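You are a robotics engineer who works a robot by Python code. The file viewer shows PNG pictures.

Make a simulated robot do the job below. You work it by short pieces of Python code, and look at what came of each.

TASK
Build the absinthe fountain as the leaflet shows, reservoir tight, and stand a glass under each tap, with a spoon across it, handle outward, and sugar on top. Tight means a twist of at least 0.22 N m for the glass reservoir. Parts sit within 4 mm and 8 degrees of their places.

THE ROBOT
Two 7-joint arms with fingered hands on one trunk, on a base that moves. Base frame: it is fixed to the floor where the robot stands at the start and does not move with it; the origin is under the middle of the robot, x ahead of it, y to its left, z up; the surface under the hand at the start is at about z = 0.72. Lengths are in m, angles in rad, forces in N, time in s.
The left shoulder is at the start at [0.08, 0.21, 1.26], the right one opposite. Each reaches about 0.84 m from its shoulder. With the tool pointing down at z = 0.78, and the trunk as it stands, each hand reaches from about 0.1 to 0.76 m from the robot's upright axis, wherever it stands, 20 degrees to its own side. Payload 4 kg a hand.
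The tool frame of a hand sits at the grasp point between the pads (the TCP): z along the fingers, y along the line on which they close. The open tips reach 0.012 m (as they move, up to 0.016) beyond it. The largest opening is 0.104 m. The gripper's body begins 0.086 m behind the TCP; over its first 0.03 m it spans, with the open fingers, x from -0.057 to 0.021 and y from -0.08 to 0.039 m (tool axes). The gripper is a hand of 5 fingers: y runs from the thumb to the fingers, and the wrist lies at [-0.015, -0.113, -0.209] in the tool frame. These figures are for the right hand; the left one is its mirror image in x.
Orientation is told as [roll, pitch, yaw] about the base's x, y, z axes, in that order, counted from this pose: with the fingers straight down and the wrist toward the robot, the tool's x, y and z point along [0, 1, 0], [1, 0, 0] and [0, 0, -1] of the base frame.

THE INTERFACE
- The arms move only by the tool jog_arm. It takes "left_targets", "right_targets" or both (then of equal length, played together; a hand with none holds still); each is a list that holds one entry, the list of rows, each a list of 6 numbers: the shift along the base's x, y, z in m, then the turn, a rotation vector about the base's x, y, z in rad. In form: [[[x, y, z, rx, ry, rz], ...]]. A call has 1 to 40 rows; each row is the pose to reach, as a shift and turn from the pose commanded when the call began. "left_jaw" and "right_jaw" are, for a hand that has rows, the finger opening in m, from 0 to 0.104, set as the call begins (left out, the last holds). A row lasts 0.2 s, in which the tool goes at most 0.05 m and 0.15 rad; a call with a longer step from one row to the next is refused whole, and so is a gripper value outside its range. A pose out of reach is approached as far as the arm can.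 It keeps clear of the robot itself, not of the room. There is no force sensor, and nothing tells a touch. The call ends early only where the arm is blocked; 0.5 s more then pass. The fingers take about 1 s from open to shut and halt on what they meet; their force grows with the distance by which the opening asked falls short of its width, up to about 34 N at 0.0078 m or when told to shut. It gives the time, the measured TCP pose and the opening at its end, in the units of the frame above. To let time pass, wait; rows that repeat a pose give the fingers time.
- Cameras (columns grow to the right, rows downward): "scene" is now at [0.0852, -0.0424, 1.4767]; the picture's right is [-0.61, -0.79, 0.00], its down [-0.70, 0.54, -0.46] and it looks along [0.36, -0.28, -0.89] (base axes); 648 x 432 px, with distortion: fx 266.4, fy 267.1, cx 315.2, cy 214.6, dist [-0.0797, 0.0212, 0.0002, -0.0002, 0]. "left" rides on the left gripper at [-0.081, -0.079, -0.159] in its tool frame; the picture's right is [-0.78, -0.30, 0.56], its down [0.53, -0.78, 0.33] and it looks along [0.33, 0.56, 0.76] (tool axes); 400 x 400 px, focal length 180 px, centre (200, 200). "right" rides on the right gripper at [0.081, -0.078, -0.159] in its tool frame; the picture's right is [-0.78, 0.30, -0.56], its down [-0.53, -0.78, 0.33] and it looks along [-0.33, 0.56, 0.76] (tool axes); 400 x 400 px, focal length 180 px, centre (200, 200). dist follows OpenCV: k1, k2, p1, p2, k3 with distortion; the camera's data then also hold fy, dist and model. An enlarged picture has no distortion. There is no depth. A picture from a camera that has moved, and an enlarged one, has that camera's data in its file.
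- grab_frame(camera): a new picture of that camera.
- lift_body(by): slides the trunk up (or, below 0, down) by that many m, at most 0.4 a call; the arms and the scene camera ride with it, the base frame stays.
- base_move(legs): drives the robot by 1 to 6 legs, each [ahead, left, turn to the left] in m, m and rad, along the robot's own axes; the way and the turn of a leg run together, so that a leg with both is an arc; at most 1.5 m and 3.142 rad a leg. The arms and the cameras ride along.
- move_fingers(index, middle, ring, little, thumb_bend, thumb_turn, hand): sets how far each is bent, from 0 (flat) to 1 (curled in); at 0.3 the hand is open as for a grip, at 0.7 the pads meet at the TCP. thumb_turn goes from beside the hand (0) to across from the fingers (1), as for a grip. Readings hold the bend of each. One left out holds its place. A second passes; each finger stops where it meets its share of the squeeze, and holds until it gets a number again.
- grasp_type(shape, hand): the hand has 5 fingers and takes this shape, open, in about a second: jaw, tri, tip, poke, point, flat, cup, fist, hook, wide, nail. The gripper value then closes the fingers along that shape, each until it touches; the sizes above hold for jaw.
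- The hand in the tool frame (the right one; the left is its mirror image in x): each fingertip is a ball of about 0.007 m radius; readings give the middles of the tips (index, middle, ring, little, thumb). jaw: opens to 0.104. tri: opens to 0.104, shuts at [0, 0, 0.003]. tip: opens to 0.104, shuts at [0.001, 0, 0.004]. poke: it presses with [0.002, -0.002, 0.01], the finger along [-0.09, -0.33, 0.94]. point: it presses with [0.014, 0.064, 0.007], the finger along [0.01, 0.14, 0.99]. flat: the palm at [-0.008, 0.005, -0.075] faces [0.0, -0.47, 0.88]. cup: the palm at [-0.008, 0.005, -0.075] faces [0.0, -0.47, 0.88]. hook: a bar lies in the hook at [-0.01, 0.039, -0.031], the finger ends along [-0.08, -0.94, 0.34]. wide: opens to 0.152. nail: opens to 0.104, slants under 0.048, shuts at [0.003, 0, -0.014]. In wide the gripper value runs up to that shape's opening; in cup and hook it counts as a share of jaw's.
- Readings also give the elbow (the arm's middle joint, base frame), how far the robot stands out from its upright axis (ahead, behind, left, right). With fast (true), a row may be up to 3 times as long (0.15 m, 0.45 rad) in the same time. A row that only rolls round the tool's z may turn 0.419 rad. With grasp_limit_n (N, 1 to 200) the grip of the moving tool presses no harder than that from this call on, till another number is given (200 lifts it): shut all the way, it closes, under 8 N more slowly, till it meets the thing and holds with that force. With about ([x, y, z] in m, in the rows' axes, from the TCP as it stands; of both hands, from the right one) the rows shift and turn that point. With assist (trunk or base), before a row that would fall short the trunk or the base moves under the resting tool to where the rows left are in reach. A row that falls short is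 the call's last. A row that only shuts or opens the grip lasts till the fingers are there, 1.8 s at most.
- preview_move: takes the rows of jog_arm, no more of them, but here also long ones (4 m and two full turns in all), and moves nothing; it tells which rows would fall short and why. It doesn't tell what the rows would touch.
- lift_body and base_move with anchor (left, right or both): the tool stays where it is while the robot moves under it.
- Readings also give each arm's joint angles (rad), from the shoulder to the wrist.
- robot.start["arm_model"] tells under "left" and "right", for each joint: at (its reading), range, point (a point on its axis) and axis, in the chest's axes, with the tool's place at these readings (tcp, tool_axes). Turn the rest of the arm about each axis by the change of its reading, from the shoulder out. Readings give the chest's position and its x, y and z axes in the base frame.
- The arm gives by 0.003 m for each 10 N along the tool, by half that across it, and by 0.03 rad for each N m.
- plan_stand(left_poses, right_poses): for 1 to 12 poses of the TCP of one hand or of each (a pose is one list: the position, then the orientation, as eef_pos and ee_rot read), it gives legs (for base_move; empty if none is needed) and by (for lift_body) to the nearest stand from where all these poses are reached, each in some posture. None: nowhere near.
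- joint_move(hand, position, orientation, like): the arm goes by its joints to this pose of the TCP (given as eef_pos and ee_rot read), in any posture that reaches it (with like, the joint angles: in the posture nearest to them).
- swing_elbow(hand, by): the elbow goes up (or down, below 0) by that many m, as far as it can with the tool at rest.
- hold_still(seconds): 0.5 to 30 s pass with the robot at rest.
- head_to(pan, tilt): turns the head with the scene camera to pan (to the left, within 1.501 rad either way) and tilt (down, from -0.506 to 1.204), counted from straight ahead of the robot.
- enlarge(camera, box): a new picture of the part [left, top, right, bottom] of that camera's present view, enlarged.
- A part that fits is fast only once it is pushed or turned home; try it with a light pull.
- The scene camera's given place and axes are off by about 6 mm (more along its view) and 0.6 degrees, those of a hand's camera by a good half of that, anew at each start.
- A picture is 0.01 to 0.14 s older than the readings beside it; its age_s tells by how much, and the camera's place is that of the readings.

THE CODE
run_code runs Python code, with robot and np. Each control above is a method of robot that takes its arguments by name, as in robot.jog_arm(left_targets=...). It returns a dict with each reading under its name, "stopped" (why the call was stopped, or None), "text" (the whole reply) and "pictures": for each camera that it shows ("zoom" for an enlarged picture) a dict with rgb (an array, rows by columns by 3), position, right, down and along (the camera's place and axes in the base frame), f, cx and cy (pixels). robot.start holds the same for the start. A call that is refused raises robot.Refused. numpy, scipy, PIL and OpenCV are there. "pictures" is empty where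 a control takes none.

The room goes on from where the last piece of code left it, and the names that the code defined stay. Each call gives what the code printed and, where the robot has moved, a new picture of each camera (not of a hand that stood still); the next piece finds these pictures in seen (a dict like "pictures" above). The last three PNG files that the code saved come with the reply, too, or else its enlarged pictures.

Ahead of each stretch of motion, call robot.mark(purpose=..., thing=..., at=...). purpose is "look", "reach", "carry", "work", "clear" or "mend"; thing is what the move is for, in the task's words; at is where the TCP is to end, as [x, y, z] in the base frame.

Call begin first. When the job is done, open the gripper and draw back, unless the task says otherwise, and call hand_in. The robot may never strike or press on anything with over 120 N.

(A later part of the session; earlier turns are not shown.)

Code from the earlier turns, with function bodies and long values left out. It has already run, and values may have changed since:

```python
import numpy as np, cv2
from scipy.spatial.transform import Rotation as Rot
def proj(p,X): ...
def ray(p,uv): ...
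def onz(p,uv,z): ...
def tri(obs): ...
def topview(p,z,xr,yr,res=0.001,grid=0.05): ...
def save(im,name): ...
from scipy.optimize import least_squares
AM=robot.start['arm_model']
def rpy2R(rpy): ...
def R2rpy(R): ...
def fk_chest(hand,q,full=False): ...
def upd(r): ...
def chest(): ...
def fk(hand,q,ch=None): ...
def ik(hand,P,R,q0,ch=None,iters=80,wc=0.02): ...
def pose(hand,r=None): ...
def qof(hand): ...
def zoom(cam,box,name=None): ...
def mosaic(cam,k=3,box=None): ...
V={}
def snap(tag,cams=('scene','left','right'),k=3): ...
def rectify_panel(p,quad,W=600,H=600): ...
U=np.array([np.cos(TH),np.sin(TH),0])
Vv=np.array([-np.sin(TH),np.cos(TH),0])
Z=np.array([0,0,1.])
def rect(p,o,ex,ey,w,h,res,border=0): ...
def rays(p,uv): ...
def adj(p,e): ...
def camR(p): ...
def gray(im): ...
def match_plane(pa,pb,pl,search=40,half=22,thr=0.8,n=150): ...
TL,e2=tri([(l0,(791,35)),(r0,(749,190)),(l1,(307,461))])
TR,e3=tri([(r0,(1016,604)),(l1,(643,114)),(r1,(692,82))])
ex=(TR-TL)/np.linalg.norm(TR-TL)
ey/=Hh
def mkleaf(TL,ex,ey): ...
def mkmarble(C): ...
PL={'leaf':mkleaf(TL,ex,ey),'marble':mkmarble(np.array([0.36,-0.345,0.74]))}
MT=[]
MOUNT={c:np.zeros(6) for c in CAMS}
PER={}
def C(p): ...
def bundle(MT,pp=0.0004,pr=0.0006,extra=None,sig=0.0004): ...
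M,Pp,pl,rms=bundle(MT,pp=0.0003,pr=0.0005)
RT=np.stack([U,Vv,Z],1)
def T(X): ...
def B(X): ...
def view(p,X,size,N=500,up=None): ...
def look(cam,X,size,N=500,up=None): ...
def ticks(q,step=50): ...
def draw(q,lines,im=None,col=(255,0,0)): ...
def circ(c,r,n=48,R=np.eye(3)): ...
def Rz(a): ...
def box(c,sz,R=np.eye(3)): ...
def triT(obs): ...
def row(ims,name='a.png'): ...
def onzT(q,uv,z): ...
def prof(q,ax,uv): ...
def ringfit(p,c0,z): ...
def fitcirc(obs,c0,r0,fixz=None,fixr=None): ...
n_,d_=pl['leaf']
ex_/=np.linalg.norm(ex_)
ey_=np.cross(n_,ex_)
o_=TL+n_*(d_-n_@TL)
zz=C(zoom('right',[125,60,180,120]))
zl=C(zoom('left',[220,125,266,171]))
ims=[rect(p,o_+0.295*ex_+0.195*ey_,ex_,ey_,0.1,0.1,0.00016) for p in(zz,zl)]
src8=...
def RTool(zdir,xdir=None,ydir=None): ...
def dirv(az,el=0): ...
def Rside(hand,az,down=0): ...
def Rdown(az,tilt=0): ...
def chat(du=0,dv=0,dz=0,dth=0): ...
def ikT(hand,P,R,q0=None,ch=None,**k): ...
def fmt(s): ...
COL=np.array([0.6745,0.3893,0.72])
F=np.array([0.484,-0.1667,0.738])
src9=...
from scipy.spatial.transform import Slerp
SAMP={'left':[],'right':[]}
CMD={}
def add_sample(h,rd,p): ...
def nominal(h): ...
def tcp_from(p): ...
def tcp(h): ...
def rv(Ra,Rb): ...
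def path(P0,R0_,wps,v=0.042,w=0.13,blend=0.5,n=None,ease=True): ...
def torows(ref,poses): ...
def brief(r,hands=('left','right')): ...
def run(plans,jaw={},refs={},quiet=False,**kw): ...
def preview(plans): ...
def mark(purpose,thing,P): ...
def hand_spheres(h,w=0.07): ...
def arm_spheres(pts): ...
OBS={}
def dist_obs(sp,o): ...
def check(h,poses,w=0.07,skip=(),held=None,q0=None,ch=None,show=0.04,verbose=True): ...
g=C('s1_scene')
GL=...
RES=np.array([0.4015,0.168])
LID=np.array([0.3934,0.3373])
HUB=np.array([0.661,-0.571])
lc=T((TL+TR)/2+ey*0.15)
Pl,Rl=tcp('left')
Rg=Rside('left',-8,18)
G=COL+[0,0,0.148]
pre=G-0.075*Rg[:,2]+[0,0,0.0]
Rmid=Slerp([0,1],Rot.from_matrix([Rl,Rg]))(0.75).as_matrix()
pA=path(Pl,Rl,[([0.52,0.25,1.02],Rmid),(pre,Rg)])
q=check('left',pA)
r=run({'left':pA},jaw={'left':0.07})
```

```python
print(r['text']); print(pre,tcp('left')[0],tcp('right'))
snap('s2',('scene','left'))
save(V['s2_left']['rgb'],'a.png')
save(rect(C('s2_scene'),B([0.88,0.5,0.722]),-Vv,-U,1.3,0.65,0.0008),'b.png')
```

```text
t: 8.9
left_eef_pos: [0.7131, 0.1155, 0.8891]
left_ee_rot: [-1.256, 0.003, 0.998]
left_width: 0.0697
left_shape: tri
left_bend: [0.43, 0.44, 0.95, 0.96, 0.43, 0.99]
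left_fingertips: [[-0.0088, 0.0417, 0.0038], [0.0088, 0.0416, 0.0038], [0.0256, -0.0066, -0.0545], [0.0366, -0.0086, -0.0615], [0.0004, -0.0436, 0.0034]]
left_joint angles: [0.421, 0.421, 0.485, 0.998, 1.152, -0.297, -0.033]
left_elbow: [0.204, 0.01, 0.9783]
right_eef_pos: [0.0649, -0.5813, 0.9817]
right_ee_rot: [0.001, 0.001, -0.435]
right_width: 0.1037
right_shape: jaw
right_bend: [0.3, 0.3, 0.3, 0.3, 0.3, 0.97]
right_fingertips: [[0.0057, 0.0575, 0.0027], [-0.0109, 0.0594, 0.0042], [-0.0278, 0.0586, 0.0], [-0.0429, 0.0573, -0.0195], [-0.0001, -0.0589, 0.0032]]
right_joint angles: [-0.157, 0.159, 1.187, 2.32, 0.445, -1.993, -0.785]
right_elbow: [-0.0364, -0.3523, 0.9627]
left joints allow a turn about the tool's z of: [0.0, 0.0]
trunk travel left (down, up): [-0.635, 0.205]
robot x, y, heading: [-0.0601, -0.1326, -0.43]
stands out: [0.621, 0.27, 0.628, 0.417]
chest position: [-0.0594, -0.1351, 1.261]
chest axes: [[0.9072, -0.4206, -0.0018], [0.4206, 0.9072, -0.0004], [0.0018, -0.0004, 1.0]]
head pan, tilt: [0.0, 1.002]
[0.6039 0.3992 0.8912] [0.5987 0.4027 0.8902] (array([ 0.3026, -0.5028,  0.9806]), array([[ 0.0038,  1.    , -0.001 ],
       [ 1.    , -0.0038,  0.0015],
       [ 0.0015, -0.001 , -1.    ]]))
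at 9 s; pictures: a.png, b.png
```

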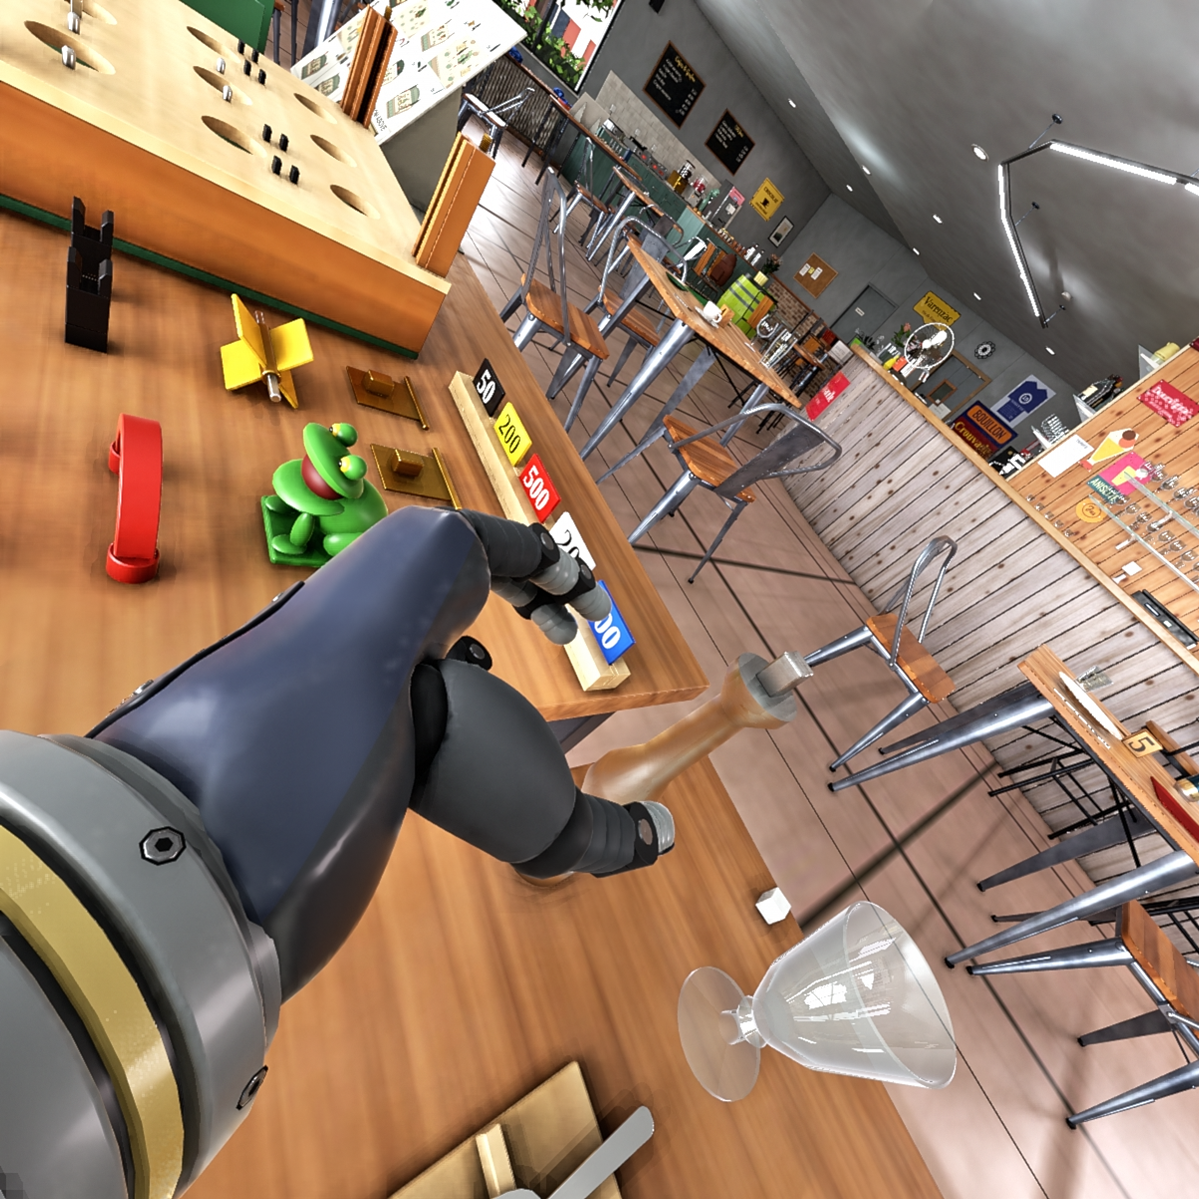

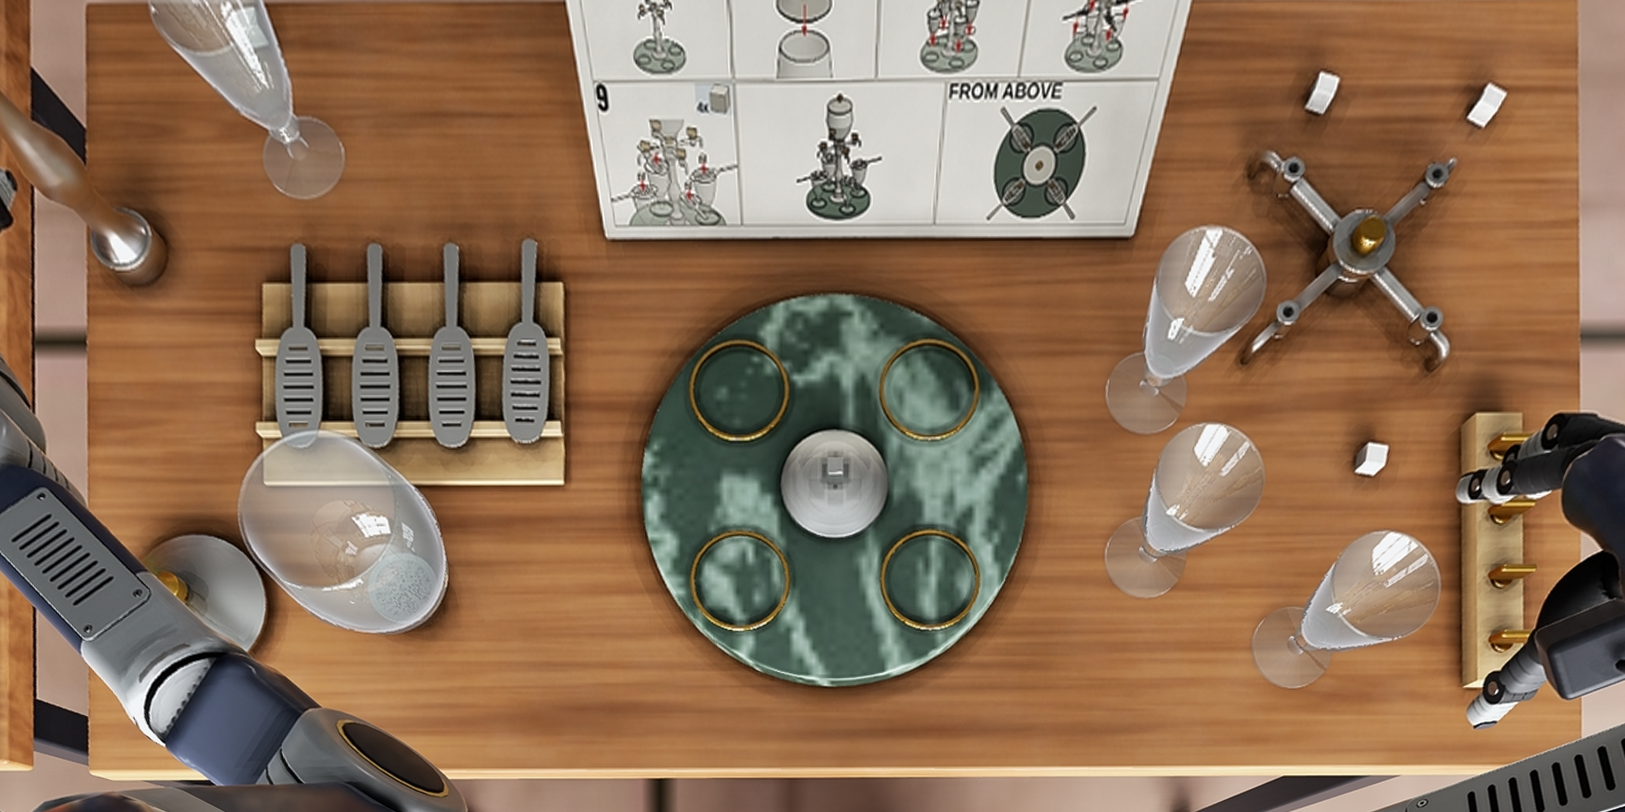

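```python
src10=r'''
sift=cv2.SIFT_create(6000,contrastThreshold=0.02); FE={}
def feats(n):
    if n not in FE:
        k,d=sift.detectAndCompute(cv2.cvtColor(V[n]['rgb'],cv2.COLOR_RGB2GRAY),None); d=np.sqrt(d/d.sum(1,keepdims=True))
        FE[n]=(np.array([x.pt for x in k])-0.25,d.astype(np.float32))
    return FE[n]
def epi(ca,cb,ua,ub):
    da,db=rays(ca,ua),rays(cb,ub); t=cb['position']-ca['position']; t=t/np.linalg.norm(t)
    na=np.cross(t,da); nb=np.cross(t,db)
    return np.sum(na*db,1)/np.sqrt((na**2).sum(1)+(nb**2).sum(1))
def match_free(a,b,gate=0.004):
    (pa,da),(pb,db)=feats(a),feats(b); ca,cb=C(a),C(b)
    if np.linalg.norm(ca['position']-cb['position'])<0.04: return None
    mm=cv2.BFMatcher().knnMatch(da,db,k=2); g=[m for m,n in mm if m.distance<0.7*n.distance]
    if len(g)<10: return None
    ua=pa[[m.queryIdx for m in g]]; ub=pb[[m.trainIdx for m in g]]
    ok=np.abs(epi(ca,cb,ua,ub))<gate
    if V[a]['cam']==V[b]['cam']: ok&=np.linalg.norm(ua-ub,axis=1)>5
    if ok.sum()<10: return None
    return ua[ok],ub[ok]
FM=[]; PTS=[]
def extra(cs,M,pl):
    out=[np.zeros(1)]
    g=lambda n: cs[n] if n in cs else adj(V[n],M[V[n]['cam']])
    for a,b,ua,ub in FM: out.append(epi(g(a),g(b),ua,ub)/0.0006*min(1,np.sqrt(25/len(ua))))
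    for obs in PTS:
        o=[(g(n),uv) for n,uv in obs]; X,_=tri(o)
        for p,uv in o: out.append(np.cross(X-p['position'],ray(p,uv))/0.0004)
    return np.concatenate(out)
def addfree(new):
    done={(m[0],m[1]) for m in FM}
    for b in new:
        for a in V:
            if a==b or (a,b) in done or (b,a) in done: continue
            m=match_free(a,b); done.add((a,b))
            if m: FM.append((a,b,*m)); print(a,b,len(m[0]),'%.2f'%(1e3*np.median(np.abs(epi(C(a),C(b),*m)))),end='; ')
def back(q,n,uv): return proj(C(n),q['position']+ray(q,uv))
'''
open('free.py','w').write(src10); exec(src10)
addfree([n for n in V if n!='s2_scene'])
for b in('s0_right','s1_left','s1_right','s0_left'):
    for k in PL:
        m=match_plane(V['s2_scene'],V[b],PL[k],search=55,thr=0.7)
        if m: MT.append(('s2_scene',b,k,m[0],m[1]))
print()
M,Pp,pl,rms=bundle(MT,pp=0.0002,pr=0.0003,extra=extra); MOUNT.update(M); PER.update(Pp)
print([round(1e3*np.median(np.abs(epi(C(a),C(b),ua,ub))),2) for a,b,ua,ub in FM])
qa=look('left',COL+[0,0,0.18],0.09,600); qb=look('scene',COL+[0,0,0.18],0.09,600)
L=box(COL+[0,0,0.2],(0.012,0.012,0.018),Rz(0.04))+[circ(COL+[0,0,0.191],0.0174)]
row([draw(q,L,ticks(q)) for q in(qa,qb)],'a.png')
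```

```text
s0_left s0_scene 108 0.29; s0_right s0_scene 394 0.15; s1_scene s0_scene 686 0.14; s1_left s0_scene 357 0.14; s1_right s0_scene 84 0.30; s2_scene s0_scene 812 0.17; s2_left s0_scene 24 0.99; s0_right s0_left 110 0.51; s1_scene s0_left 119 0.38; s1_left s0_left 78 0.38; s1_right s0_left 12 0.29; s2_scene s0_left 119 0.40; s2_left s0_left 106 0.29; s1_scene s0_right 303 0.15; s1_left s0_right 389 0.20; s1_right s0_right 68 0.21; s2_scene s0_right 397 0.40; s2_left s0_right 14 1.15; s1_left s1_scene 304 0.15; s1_right s1_scene 95 0.28; s2_left s1_scene 23 0.78; s1_right s1_left 178 0.23; s2_scene s1_left 409 0.31; s2_left s1_left 80 0.37; s2_scene s1_right 142 0.33; s2_scene s2_left 18 0.89; 
cost 638.366985159948 median rms mm 0.24221230801665392 max 0.8464383438669462
scene [ 3.3504  0.7499  3.6472 -8.9089 11.601  -8.7159] sd [0.5 0.5 0.6 0.6 0.4 0.6]
left [-0.816  -1.9695 -4.2339  2.4777  7.5553 -7.1678] sd [0.3 0.4 0.9 0.4 0.2 0.7]
right [-0.6365  2.6474 -0.9548 10.2263  8.8011 -2.967 ] sd [0.4 0.5 0.8 0.5 0.7 0.6]
per-picture max [0.4698 0.1815 0.0857 0.2194 0.9226 0.6668]
{'leaf': (array([ 0.7892, -0.3589, -0.4983]), np.float64(0.23222354464962958)), 'marble': (array([0., 0., 1.]), np.float64(0.7391597113284771)), 'table': (array([0., 0., 1.]), np.float64(0.72))} [0.0009 0.0011 0.0013 0.001  0.02  ]
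[np.float64(0.24), np.float64(0.17), np.float64(0.15), np.float64(0.15), np.float64(0.21), np.float64(0.16), np.float64(0.24), np.float64(0.4), np.float64(0.31), np.float64(0.24), np.float64(0.25), np.float64(0.26), np.float64(0.36), np.float64(0.17), np.float64(0.18), np.float64(0.2), np.float64(0.2), np.float64(0.15), np.float64(0.15), np.float64(0.18), np.float64(0.36), np.float64(0.22), np.float64(0.16), np.float64(0.32), np.float64(0.24), np.float64(0.2)]
at 9 s; pictures: a.png
```

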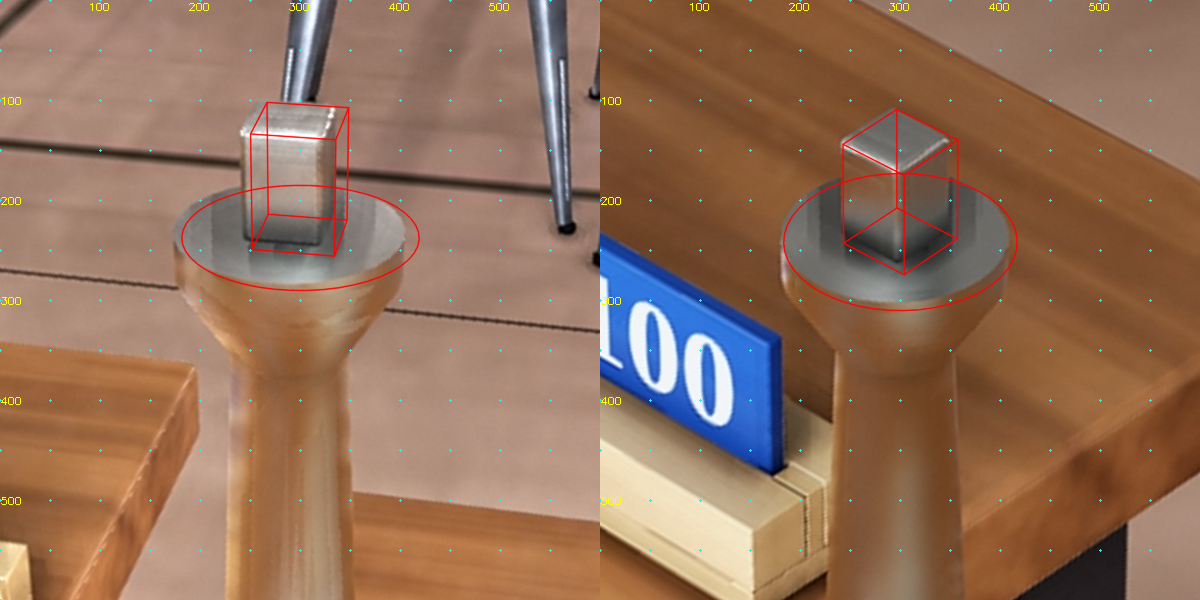

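```python
sh,e=triT([(qa,(289,235)),(qb,(295,237))]); print(sh,e)
COL=np.array([sh[0],sh[1],0.72]); G=COL+[0,0,0.148]-0.002*dirv(-8)
P,R=tcp('left'); r=run({'left':path(P,R,[(G,Rg)],v=0.03)},jaw={'left':0.05})
qa=look('left',G,0.12,600); qb=look('scene',G,0.12,600,up=[1,0,0])
P,R=tcp('left'); L=[circ(P+R@np.array(t),0.007) for t in np.array(r['left_fingertips'])[[0,1,4]]]+[P]
row([draw(q,L,ticks(q)) for q in(qa,qb)],'a.png')
```

```text
[0.6754 0.3912 0.9103] [0.0145 0.0145]
t 11.2 stopped: None
  left [0.6738 0.389  0.8688] w 0.0495 tri q [0.358, 0.661, 0.618, 0.607, 1.758, -0.209, -0.827] elbow [0.25 0.11 1.01]
  ! left joints allow a turn about the tool's z of: [0.0, 0.0]
  err mm [ 1.2662 -0.534   2.3512] deg [-0.0199  0.0786  0.3372]
at 11 s; pictures: scene, left, a.png
```

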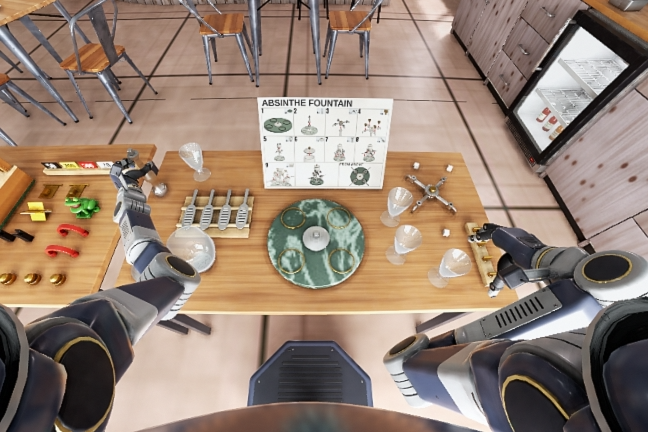

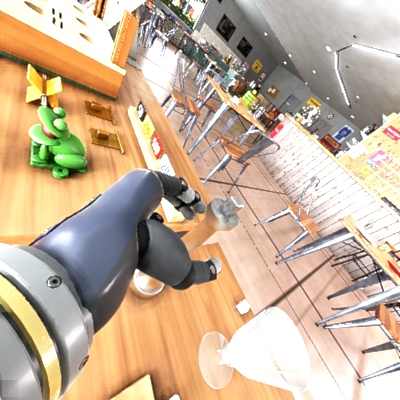

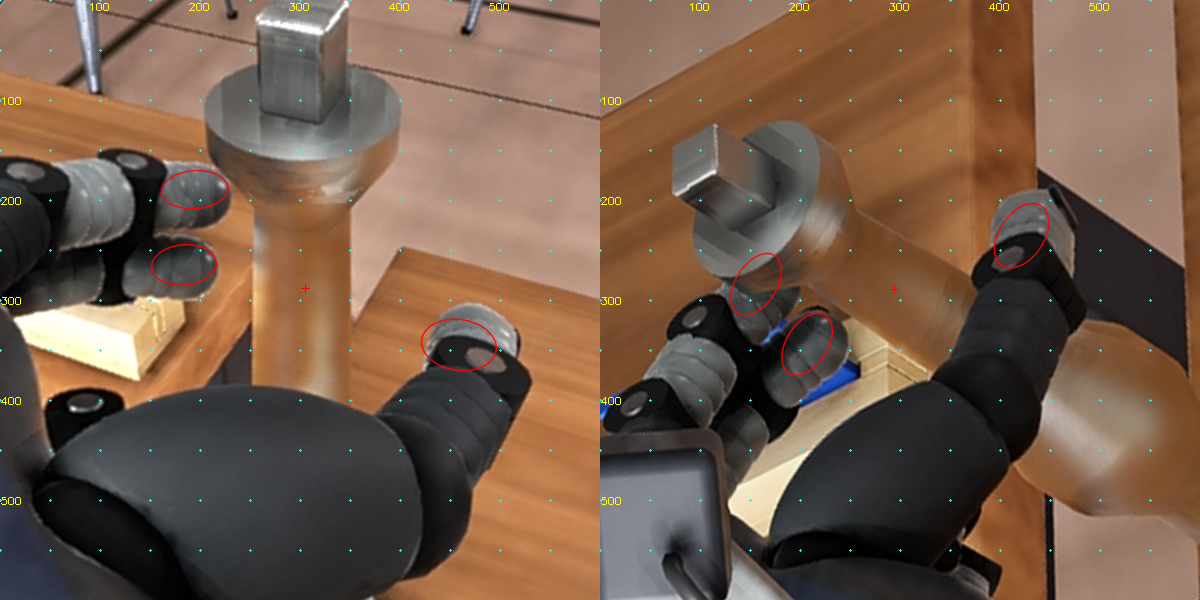

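```python
P,R=tcp('left'); Pg=np.r_[COL[:2],P[2]]-0.003*dirv(-8)
r=run({'left':[(Pg,R)]*2},jaw={'left':0.03},quiet=True)
r=run({'left':[(Pg,R)]},refs={'left':(Pg,R)},jaw={'left':0.0}); print(r['left_fingertips'])
mark('carry','column',np.r_[F[:2],0.903])
P,R=tcp('left'); r=run({'left':path(P,R,[(P+[0,0,0.06],None)],v=0.03)}); print(r['left_fingertips'])
P,R=tcp('left')
qa=look('left',P+[0,0,-0.04],0.26,600); qb=look('scene',P+[0,0,-0.04],0.24,600)
c0=np.r_[COL[:2],0.72]+P-Pg
L=box(c0+[0,0,0.2],(0.012,0.012,0.018),Rz(0.04))+[circ(c0+[0,0,0.191],0.0174),circ(c0,0.0246),circ(c0+[0,0,0.0185],0.0246)]
row([draw(q,L,ticks(q)) for q in(qa,qb)],'a.png')
```

```text
t 13.7 stopped: None
  left [0.6741 0.39   0.8707] w 0.0164 tri q [0.36, 0.656, 0.609, 0.616, 1.751, -0.209, -0.812] elbow [0.25 0.11 1.01]
  ! left joints allow a turn about the tool's z of: [0.0, 0.0]
  err mm [ 1.1174 -0.6644  0.7798] deg [ 0.0667 -0.0035 -0.0573]
[[-0.0039, 0.0166, 0.004], [0.0082, 0.0181, 0.0029], [0.0245, -0.0069, -0.0599], [0.0367, -0.0078, -0.0661], [0.0009, -0.01, 0.0018]]
t 14.9 stopped: None
  left [0.6727 0.3895 0.9281] w 0.0134 tri q [0.258, 0.632, 0.675, 0.888, 0.747, -0.248, 0.204] elbow [0.24 0.09 1.01]
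  ! left joints allow a turn about the tool's z of: [0.0, 0.0]
  err mm [-1.0055 -0.2018 -2.0797] deg [-0.2782  0.1207  0.0711]
[[-0.0112, 0.0147, 0.0042], [0.0082, 0.0198, 0.0029], [0.025, -0.0035, -0.0651], [0.0378, -0.006, -0.0702], [0.0038, -0.0099, 0.0017]]
at 15 s; pictures: scene, left, a.png
```

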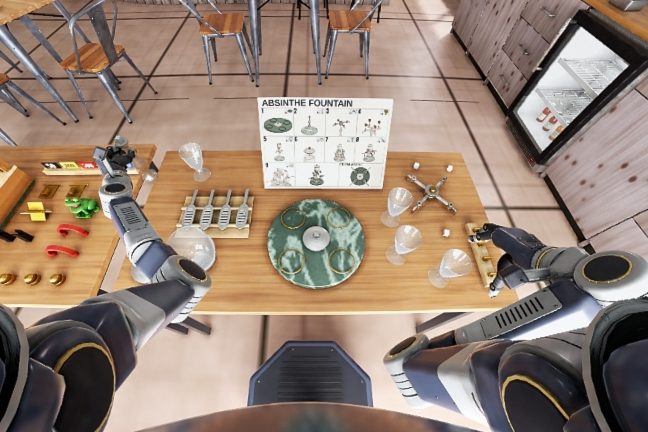

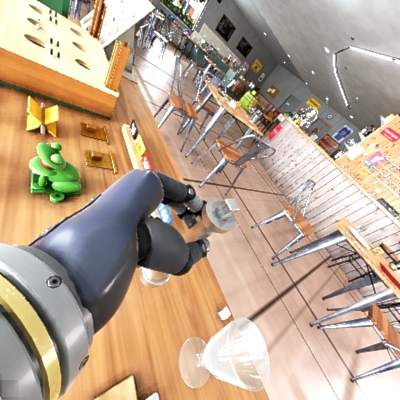

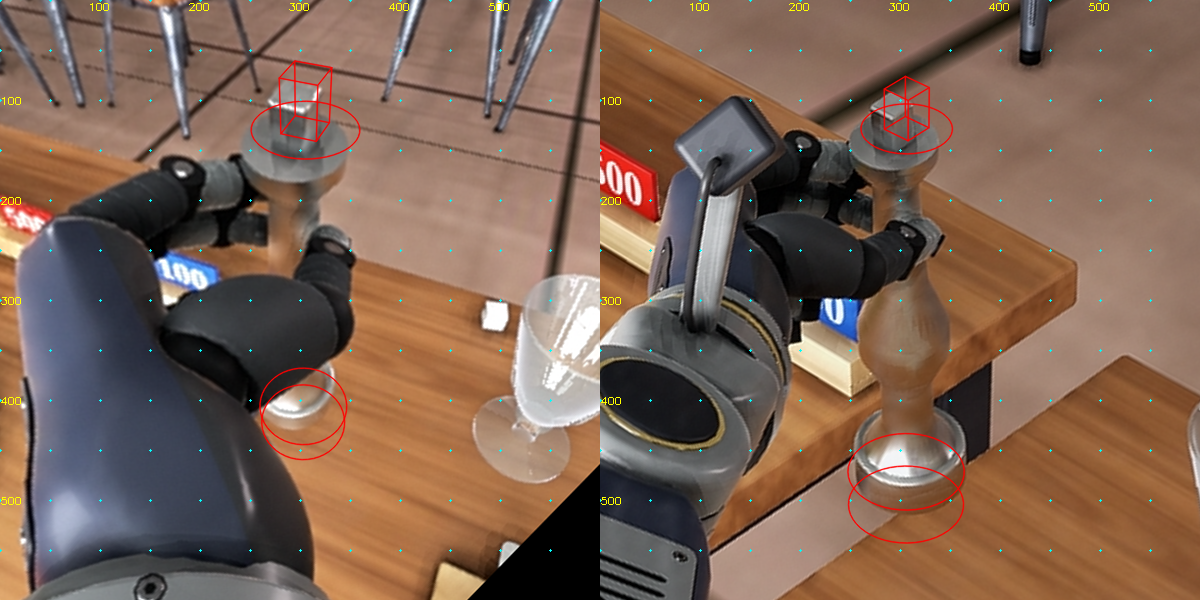

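```python
P,R=tcp('left')
qt=[look(c,P+[-0.005,0.004,0.045],0.07,450) for c in('left','scene')]; qf=[look(c,P+[0.02,0.0,-0.135],0.09,450) for c in('left','scene')]
row([ticks(q) for q in qt+qf],'a.png')
```

```text
at 15 s; pictures: a.png
```

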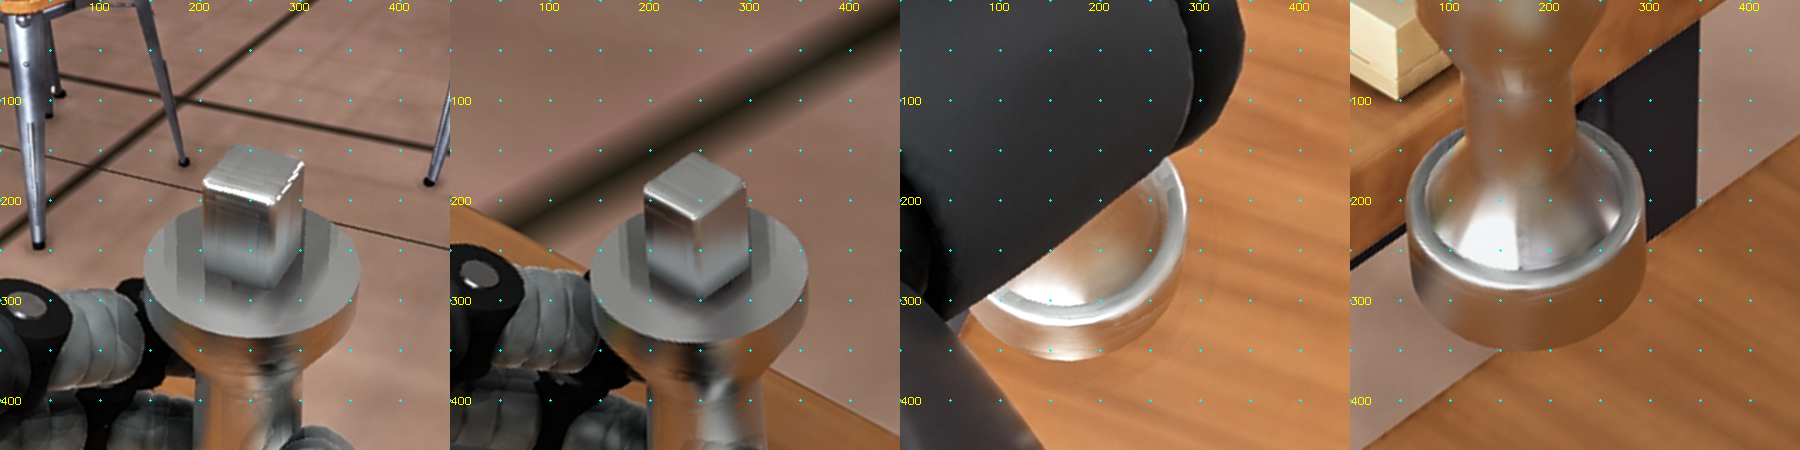

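```python
src11=r'''
def fitpose(P0,R0_,rings=(),pts=(),prior=(0.05,1.0)):
    """rings: (q,h,r,[uv..]) outline points of a circle at height h on the body's axis; pts: (q,local xyz,uv)"""
    def f(x):
        P=P0+x[:3]; R=Rot.from_rotvec(x[3:]).as_matrix()@R0_; out=[]
        for q,h,r,L in rings:
            c=P+R[:,2]*h; o=T(q['position']); s=np.linalg.norm(c-o)/q['f']
            uv=proj(q,B(circ(c,r,360,R)))
            for p in L:
                d=np.linalg.norm(uv-p,axis=1); j=d.argmin(); t=uv[(j+1)%360]-uv[(j-1)%360]; t/=np.linalg.norm(t)
                out.append(s*(t[0]*(p[1]-uv[j,1])-t[1]*(p[0]-uv[j,0]))/0.0003)
        for q,X,p in pts:
            c=P+R@np.array(X); s=np.linalg.norm(c-T(q['position']))/q['f']; out+=list(s*(proj(q,B(c))-p)/0.0003)
        return np.r_[out,x[:3]/prior[0],x[3:]/prior[1]]
    s=least_squares(f,np.zeros(6),x_scale=[.001]*3+[.01]*3,diff_step=None); x=s.x
    P=P0+x[:3]; R=Rot.from_rotvec(x[3:]).as_matrix()@R0_
    print('fit rms %.2f mm'%(0.3*np.sqrt(np.mean(s.fun[:-6]**2))),'P',P,'rot deg',np.degrees(Rot.from_matrix(R).as_rotvec()))
    return P,R
def inhand(h,Po,Ro):
    P,R=tcp(h); return R.T@(Po-P),R.T@Ro
def held(h,g):
    P,R=tcp(h); return P+R@g[0],R@g[1]
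def tcp_for(g,Po,Ro):
    R=Ro@g[1].T; return Po-R@g[0],R
def place(L,P,R): return [P+np.atleast_2d(l)@R.T for l in L]
'''
open('fit2.py','w').write(src11); exec(src11)
a=0.0057
rings=[(qt[0],0.191,0.0174,[(144,270),(361,270),(252,337),(190,322),(320,320)]),(qt[1],0.191,0.0174,[(141,268),(358,268),(250,342),(190,330),(310,330)]),
(qf[0],0.0185,0.0246,[(287,215),(170,325),(240,300),(100,305)]),(qf[0],0.0,0.0246,[(170,360),(230,343),(110,347)]),
(qf[1],0.0185,0.0246,[(56,205),(296,205),(176,289),(100,268),(255,268)]),(qf[1],0.0,0.0246,[(176,350),(110,335),(245,334)])]
pts=[(qt[0],(a,a,.2085),(239,144)),(qt[0],(a,-a,.2085),(303,162)),(qt[0],(-a,-a,.2085),(273,204)),(qt[0],(-a,a,.2085),(204,184)),
(qt[1],(a,a,.2085),(245,152)),(qt[1],(a,-a,.2085),(297,184)),(qt[1],(-a,-a,.2085),(248,220)),(qt[1],(-a,a,.2085),(195,187))]
Pc,Rc_=fitpose(c0,np.eye(3),rings,pts); gcol=inhand('left',Pc,Rc_); print(gcol)
COLM=box([0,0,0.2],(0.012,0.012,0.017))+[circ([0,0,0.191],0.0174),circ([0,0,0],0.0246),circ([0,0,0.0185],0.0246)]
row([draw(q,place(COLM,Pc,Rc_)) for q in qt+qf],'a.png')
for yaw in(0,-90):
    Pp_,Rp_=tcp_for(gcol,np.r_[F[:2],0.753],Rz(np.radians(yaw+0.24))); print(Pp_,Rp_[:,2],fmt(ikT('left',Pp_,Rp_)))
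```

```text
fit rms 0.40 mm P [0.6927 0.4036 0.7777] rot deg [ 3.779  -6.9657  0.0112]
(array([0.1381, 0.0161, 0.0646]), array([[-0.4225, -0.024 , -0.906 ],
       [ 0.1278,  0.9881, -0.0857],
       [ 0.8973, -0.152 , -0.4144]]))
[ 0.4823 -0.1695  0.9063] [ 0.8979 -0.1483 -0.4144] q=[-1.7   1.19  2.13  1.28  0.14  0.7   0.31] ep=0.000 er=0.00 marg=0.17 elbow=[ 0.03 -0.21  1.16] wrist=[ 0.27 -0.25  0.99]
[ 0.4812 -0.165   0.9063] [-0.1483 -0.8979 -0.4144] q=[-0.28  0.13  0.25  1.47  1.06 -1.06  0.08] ep=0.000 er=0.00 marg=0.95 elbow=[0.1  0.05 0.96] wrist=[0.4  0.04 0.99]
at 15 s; pictures: a.png
```

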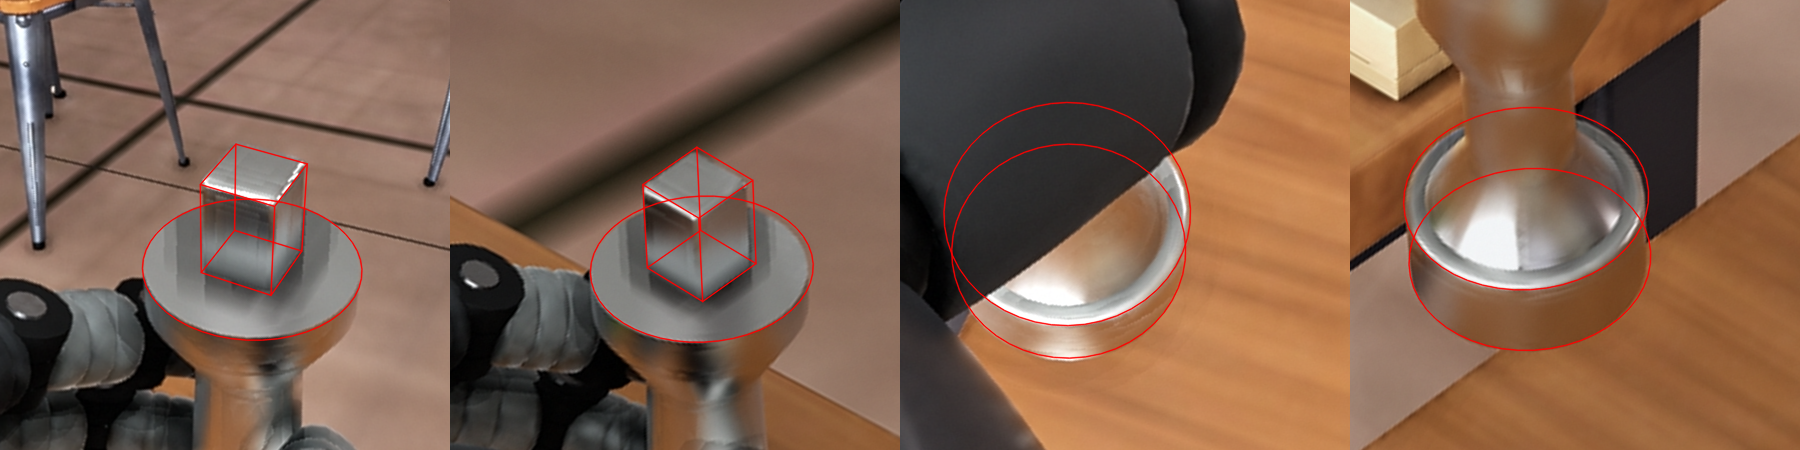

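```python
del OBS['column']
def heldsph(g,sp):
    sp=np.array(sp,float); return np.c_[g[0]+sp[:,:3]@g[1].T,sp[:,3]]
hc=heldsph(gcol,[[0,0,0.015,0.028],[0,0,0.05,0.014],[0,0,0.085,0.02],[0,0,0.19,0.018]])
YF=np.radians(0.24)
P,R=tcp('left'); w1=tcp_for(gcol,np.array([0.58,0.22,0.835]),Rz(np.radians(-25))); w2=tcp_for(gcol,np.array([0.50,-0.11,0.82]),Rz(np.radians(-80))); w3=tcp_for(gcol,np.r_[F[:2],0.785],Rz(np.radians(-90)+YF))
pB=path(P,R,[w1,w2,w3],v=0.036,w=0.11); check('left',pB,w=0.02,held=hc); preview({'left':pB})
```

```text
left 19 rows; ik err 0.000 max dq 0.16 marg 0.78 | end q=[-0.42  0.16  0.41  1.56  0.99 -1.13  0.17] ep=0.000 er=0.00 marg=0.88 elbow=[0.11 0.04 0.96] wrist=[0.4  0.04 1.02]
   near: ['peg/held 2mm r18 s0', 'dome/held 19mm r18 s0', 'marble/held 31mm r18 s0']
19 rows: every row is in reach
left fingertips at the last pose, as now bent (base frame): [[0.378, -0.367, 0.945], [0.386, -0.362, 0.928], [0.403, -0.292, 0.943], [0.406, -0.282, 0.934], [0.361, -0.348, 0.936]]
at 15 s; pictures: scene
```

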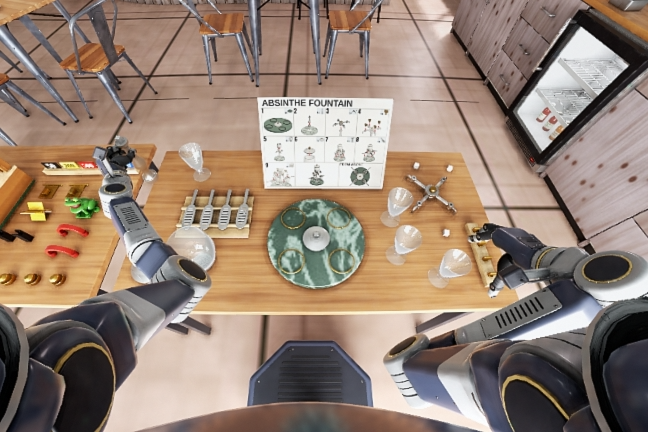

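```python
r=run({'left':pB}); print(r['left_fingertips'])
Pc,Rc_=held('left',gcol)
qt=[look(c,Pc+Rc_[:,2]*0.195,0.07,450) for c in('left','scene')]; qf=[look(c,Pc+[0,0,0.0],0.1,450) for c in('left','scene','right')]
PEGM=box(np.r_[F[:2],0.762],(0.012,0.012,0.017),Rz(YF))
row([draw(q,place(COLM,Pc,Rc_),ticks(q)) for q in qt],'a.png'); row([draw(q,place(COLM,Pc,Rc_)+PEGM,ticks(q)) for q in qf],'b.png')
```

```text
t 19.2 stopped: None
  left [ 0.4844 -0.1637  0.9438] w 0.0041 tri q [-0.368, 0.166, 0.361, 1.566, 0.993, -1.131, 0.168] elbow [0.11 0.04 0.96]
  ! left joints allow a turn about the tool's z of: [2.094, -2.967]
  err mm [5.2465 1.2749 6.1458] deg [ 0.304  -0.9291 -0.0083]
[[-0.0086, 0.0094, 0.0032], [0.0087, 0.0009, -0.0031], [0.0253, -0.0042, -0.0663], [0.0378, -0.006, -0.0702], [-0.0031, 0.005, -0.0025]]
at 19 s; pictures: scene, left, a.png, b.png
```

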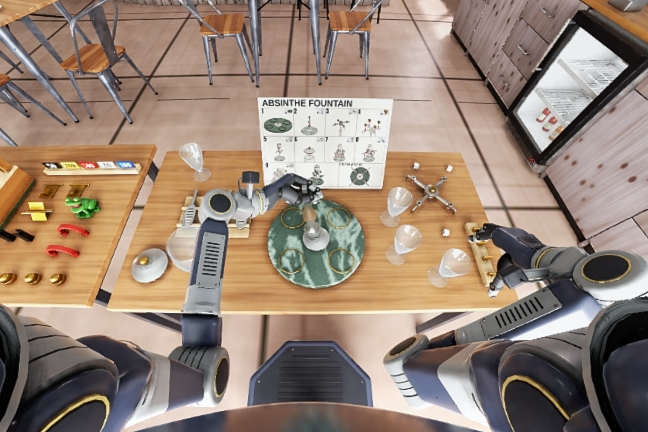

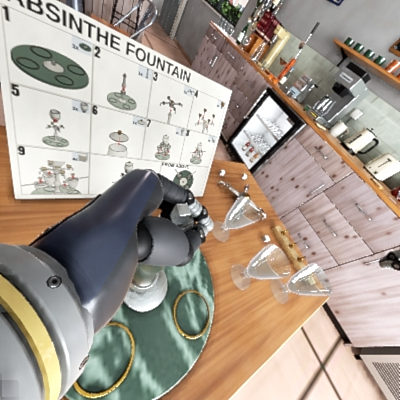

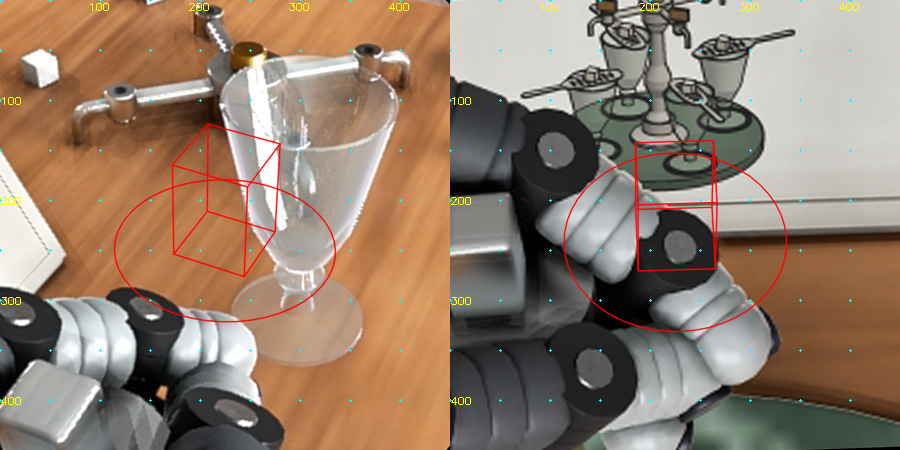

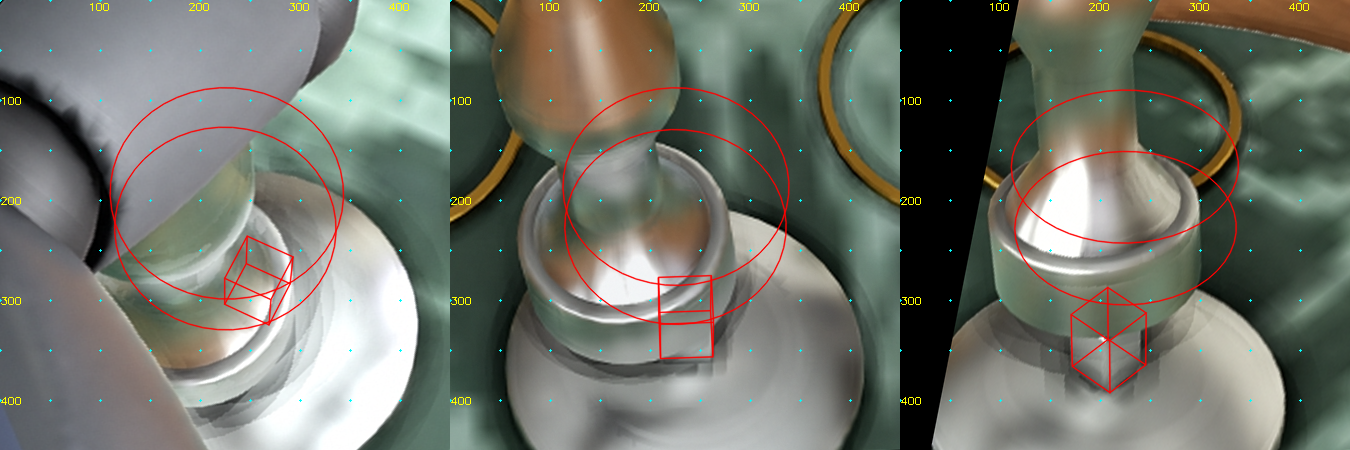

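```python
P,R=tcp('left'); X=P+[0,0.018,0.015]
qt=[look(c,X,0.09,600) for c in('left','scene','right')]; row([ticks(q) for q in qt],'a.png')
qw=[look(c,np.r_[F[:2],0.86],0.3,700) for c in('right','scene')]; row([ticks(q) for q in qw],'b.png')
row([ticks(q) for q in qf],'c.png')
```

```text
at 19 s; pictures: a.png, b.png, c.png
```

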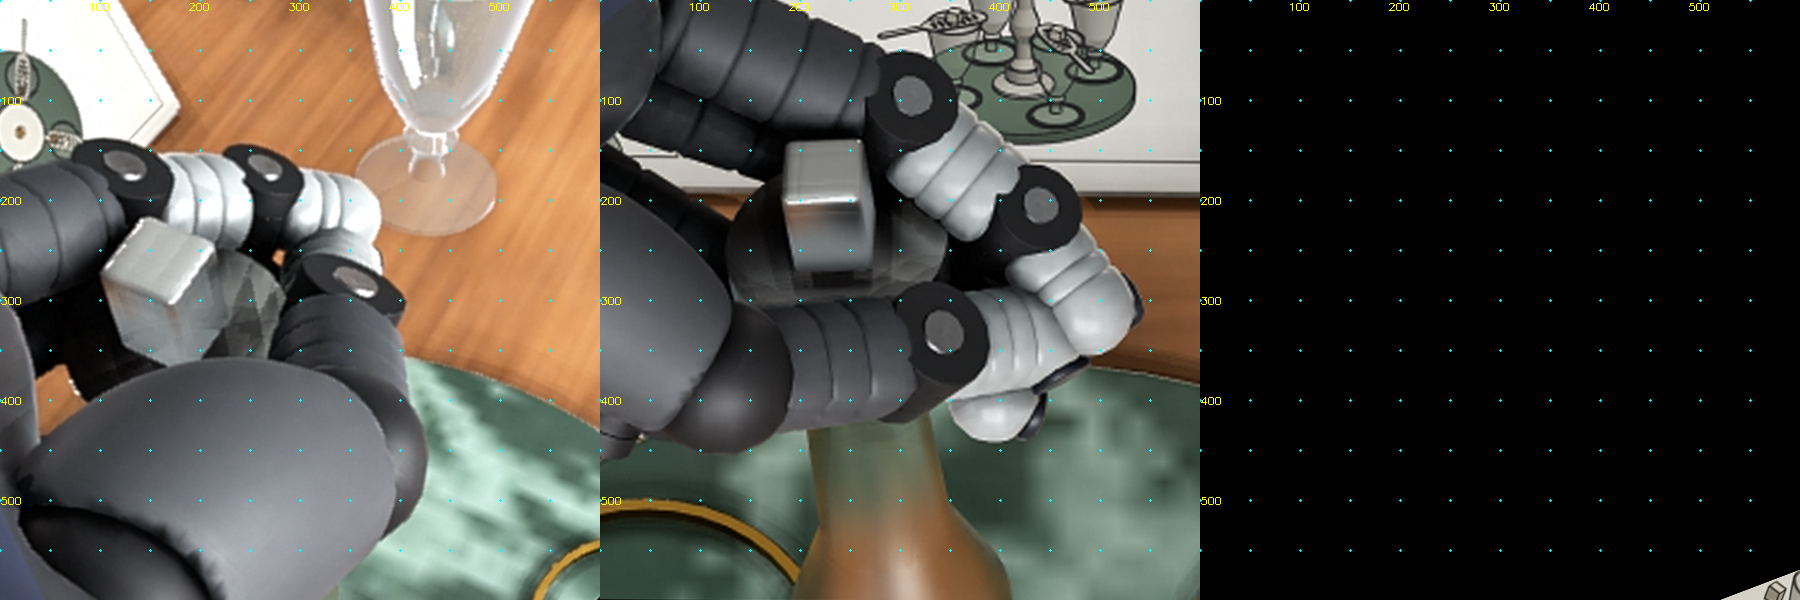

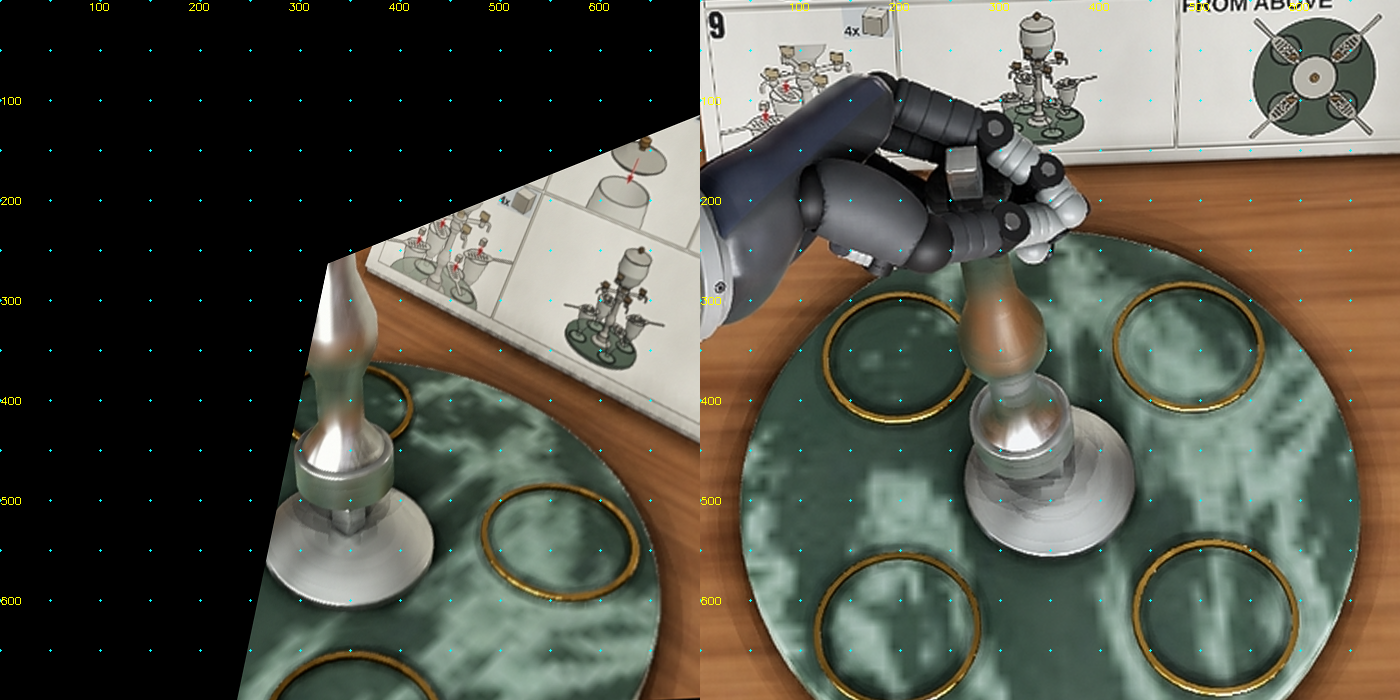

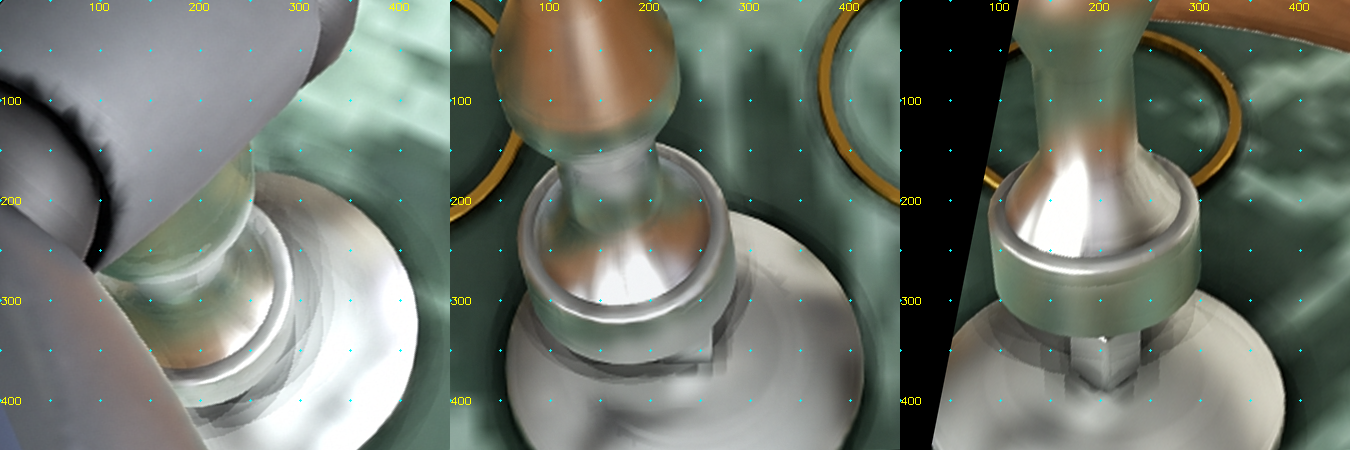

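```python
snap('s3',('left',))
def addplanes(new,others):
    for b in others:
        for k in PL:
            m=match_plane(C(new),C(b),PL[k],search=15,thr=0.75)
            if m: MT.append((new,b,k,m[0],m[1])); print(b,k,len(m[0]),end='; ')
PL['leaf']=mkleaf(o_,ex_,ey_); PL['marble']=mkmarble(B(np.r_[F[:2],0.739]))
addplanes('s3_left',['s0_right','s1_left','s1_right','s2_scene','s0_scene']); addfree(['s3_left']); print()
M,Pp,pl,rms=bundle(MT,pp=0.0002,pr=0.0003,extra=extra); MOUNT.update(M); PER.update(Pp)
zm=pl['marble'][1]; RG=[]
for a in (45,135,225,315):
    c0=F+0.105*dirv(a); f=[ringfit(C(n),c0,zm+0.001) for n in('s0_scene','s0_right','s2_scene')]; RG.append(np.mean(f,0)); print(np.round(np.array(f)[:,:2],4).tolist())
RG=np.array(RG); cen=RG[:,:2].mean(0); print(cen,np.degrees(np.arctan2(*(RG[:,:2]-cen).T[::-1])))
def recal(q):
    c=C(q['raw']); return c
def requ(q,old):
    pass
Pc,Rc_=held('left',gcol)
X=tcp('left')[0]+[0,0.018,0.015]
qt=[look(c,X,0.09,600) for c in('left','scene')]; qf=[look(c,np.r_[F[:2],0.775]+[0,0.008,0],0.08,600) for c in('left','scene','right')]
row([ticks(q) for q in qt],'a.png'); row([ticks(q) for q in qf],'b.png')
```

```text
s0_right leaf 88; s0_right marble 48; s1_left leaf 119; s1_left marble 39; s1_right leaf 88; s1_right marble 24; s2_scene leaf 140; s2_scene marble 39; s0_scene leaf 129; s0_scene marble 33; s0_scene s3_left 164 2.14; s0_left s3_left 77 0.72; s0_right s3_left 187 1.03; s1_scene s3_left 140 2.29; s1_left s3_left 170 1.67; s1_right s3_left 194 0.45; s2_scene s3_left 180 2.00; 
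cost 822.908874594473 median rms mm 0.252677071669631 max 0.8629868489073055
scene [ 2.527   0.5872  5.0233 -7.9031 11.2494 -9.6986] sd [0.3 0.4 0.4 0.4 0.3 0.4]
left [-1.021  -2.3428 -1.8957  3.1444  7.5285 -8.7849] sd [0.2 0.3 0.3 0.3 0.2 0.4]
right [-0.9201  1.5046  1.1494 11.0249  9.0128 -3.692 ] sd [0.4 0.3 0.3 0.4 0.7 0.4]
per-picture max [0.2364 0.3094 0.1705 0.2099 1.1699 0.2966]
{'leaf': (array([ 0.7899, -0.3576, -0.4982]), np.float64(0.23559408197552645)), 'marble': (array([0., 0., 1.]), np.float64(0.7370755889736169)), 'table': (array([0., 0., 1.]), np.float64(0.72))} [0.0007 0.0008 0.0006 0.0004 0.02  ]
[[0.5599, -0.0906], [0.5598, -0.0903], [0.5598, -0.0903]]
[[0.4108, -0.0912], [0.4109, -0.0911], [0.4109, -0.0911]]
[[0.4118, -0.24], [0.4117, -0.2399], [0.4117, -0.24]]
[[0.5606, -0.2394], [0.5606, -0.2392], [0.5606, -0.2391]]
[ 0.4858 -0.1652] [  45.2737  135.3406 -134.7077  -44.6881]
at 19 s; pictures: a.png, b.png
```

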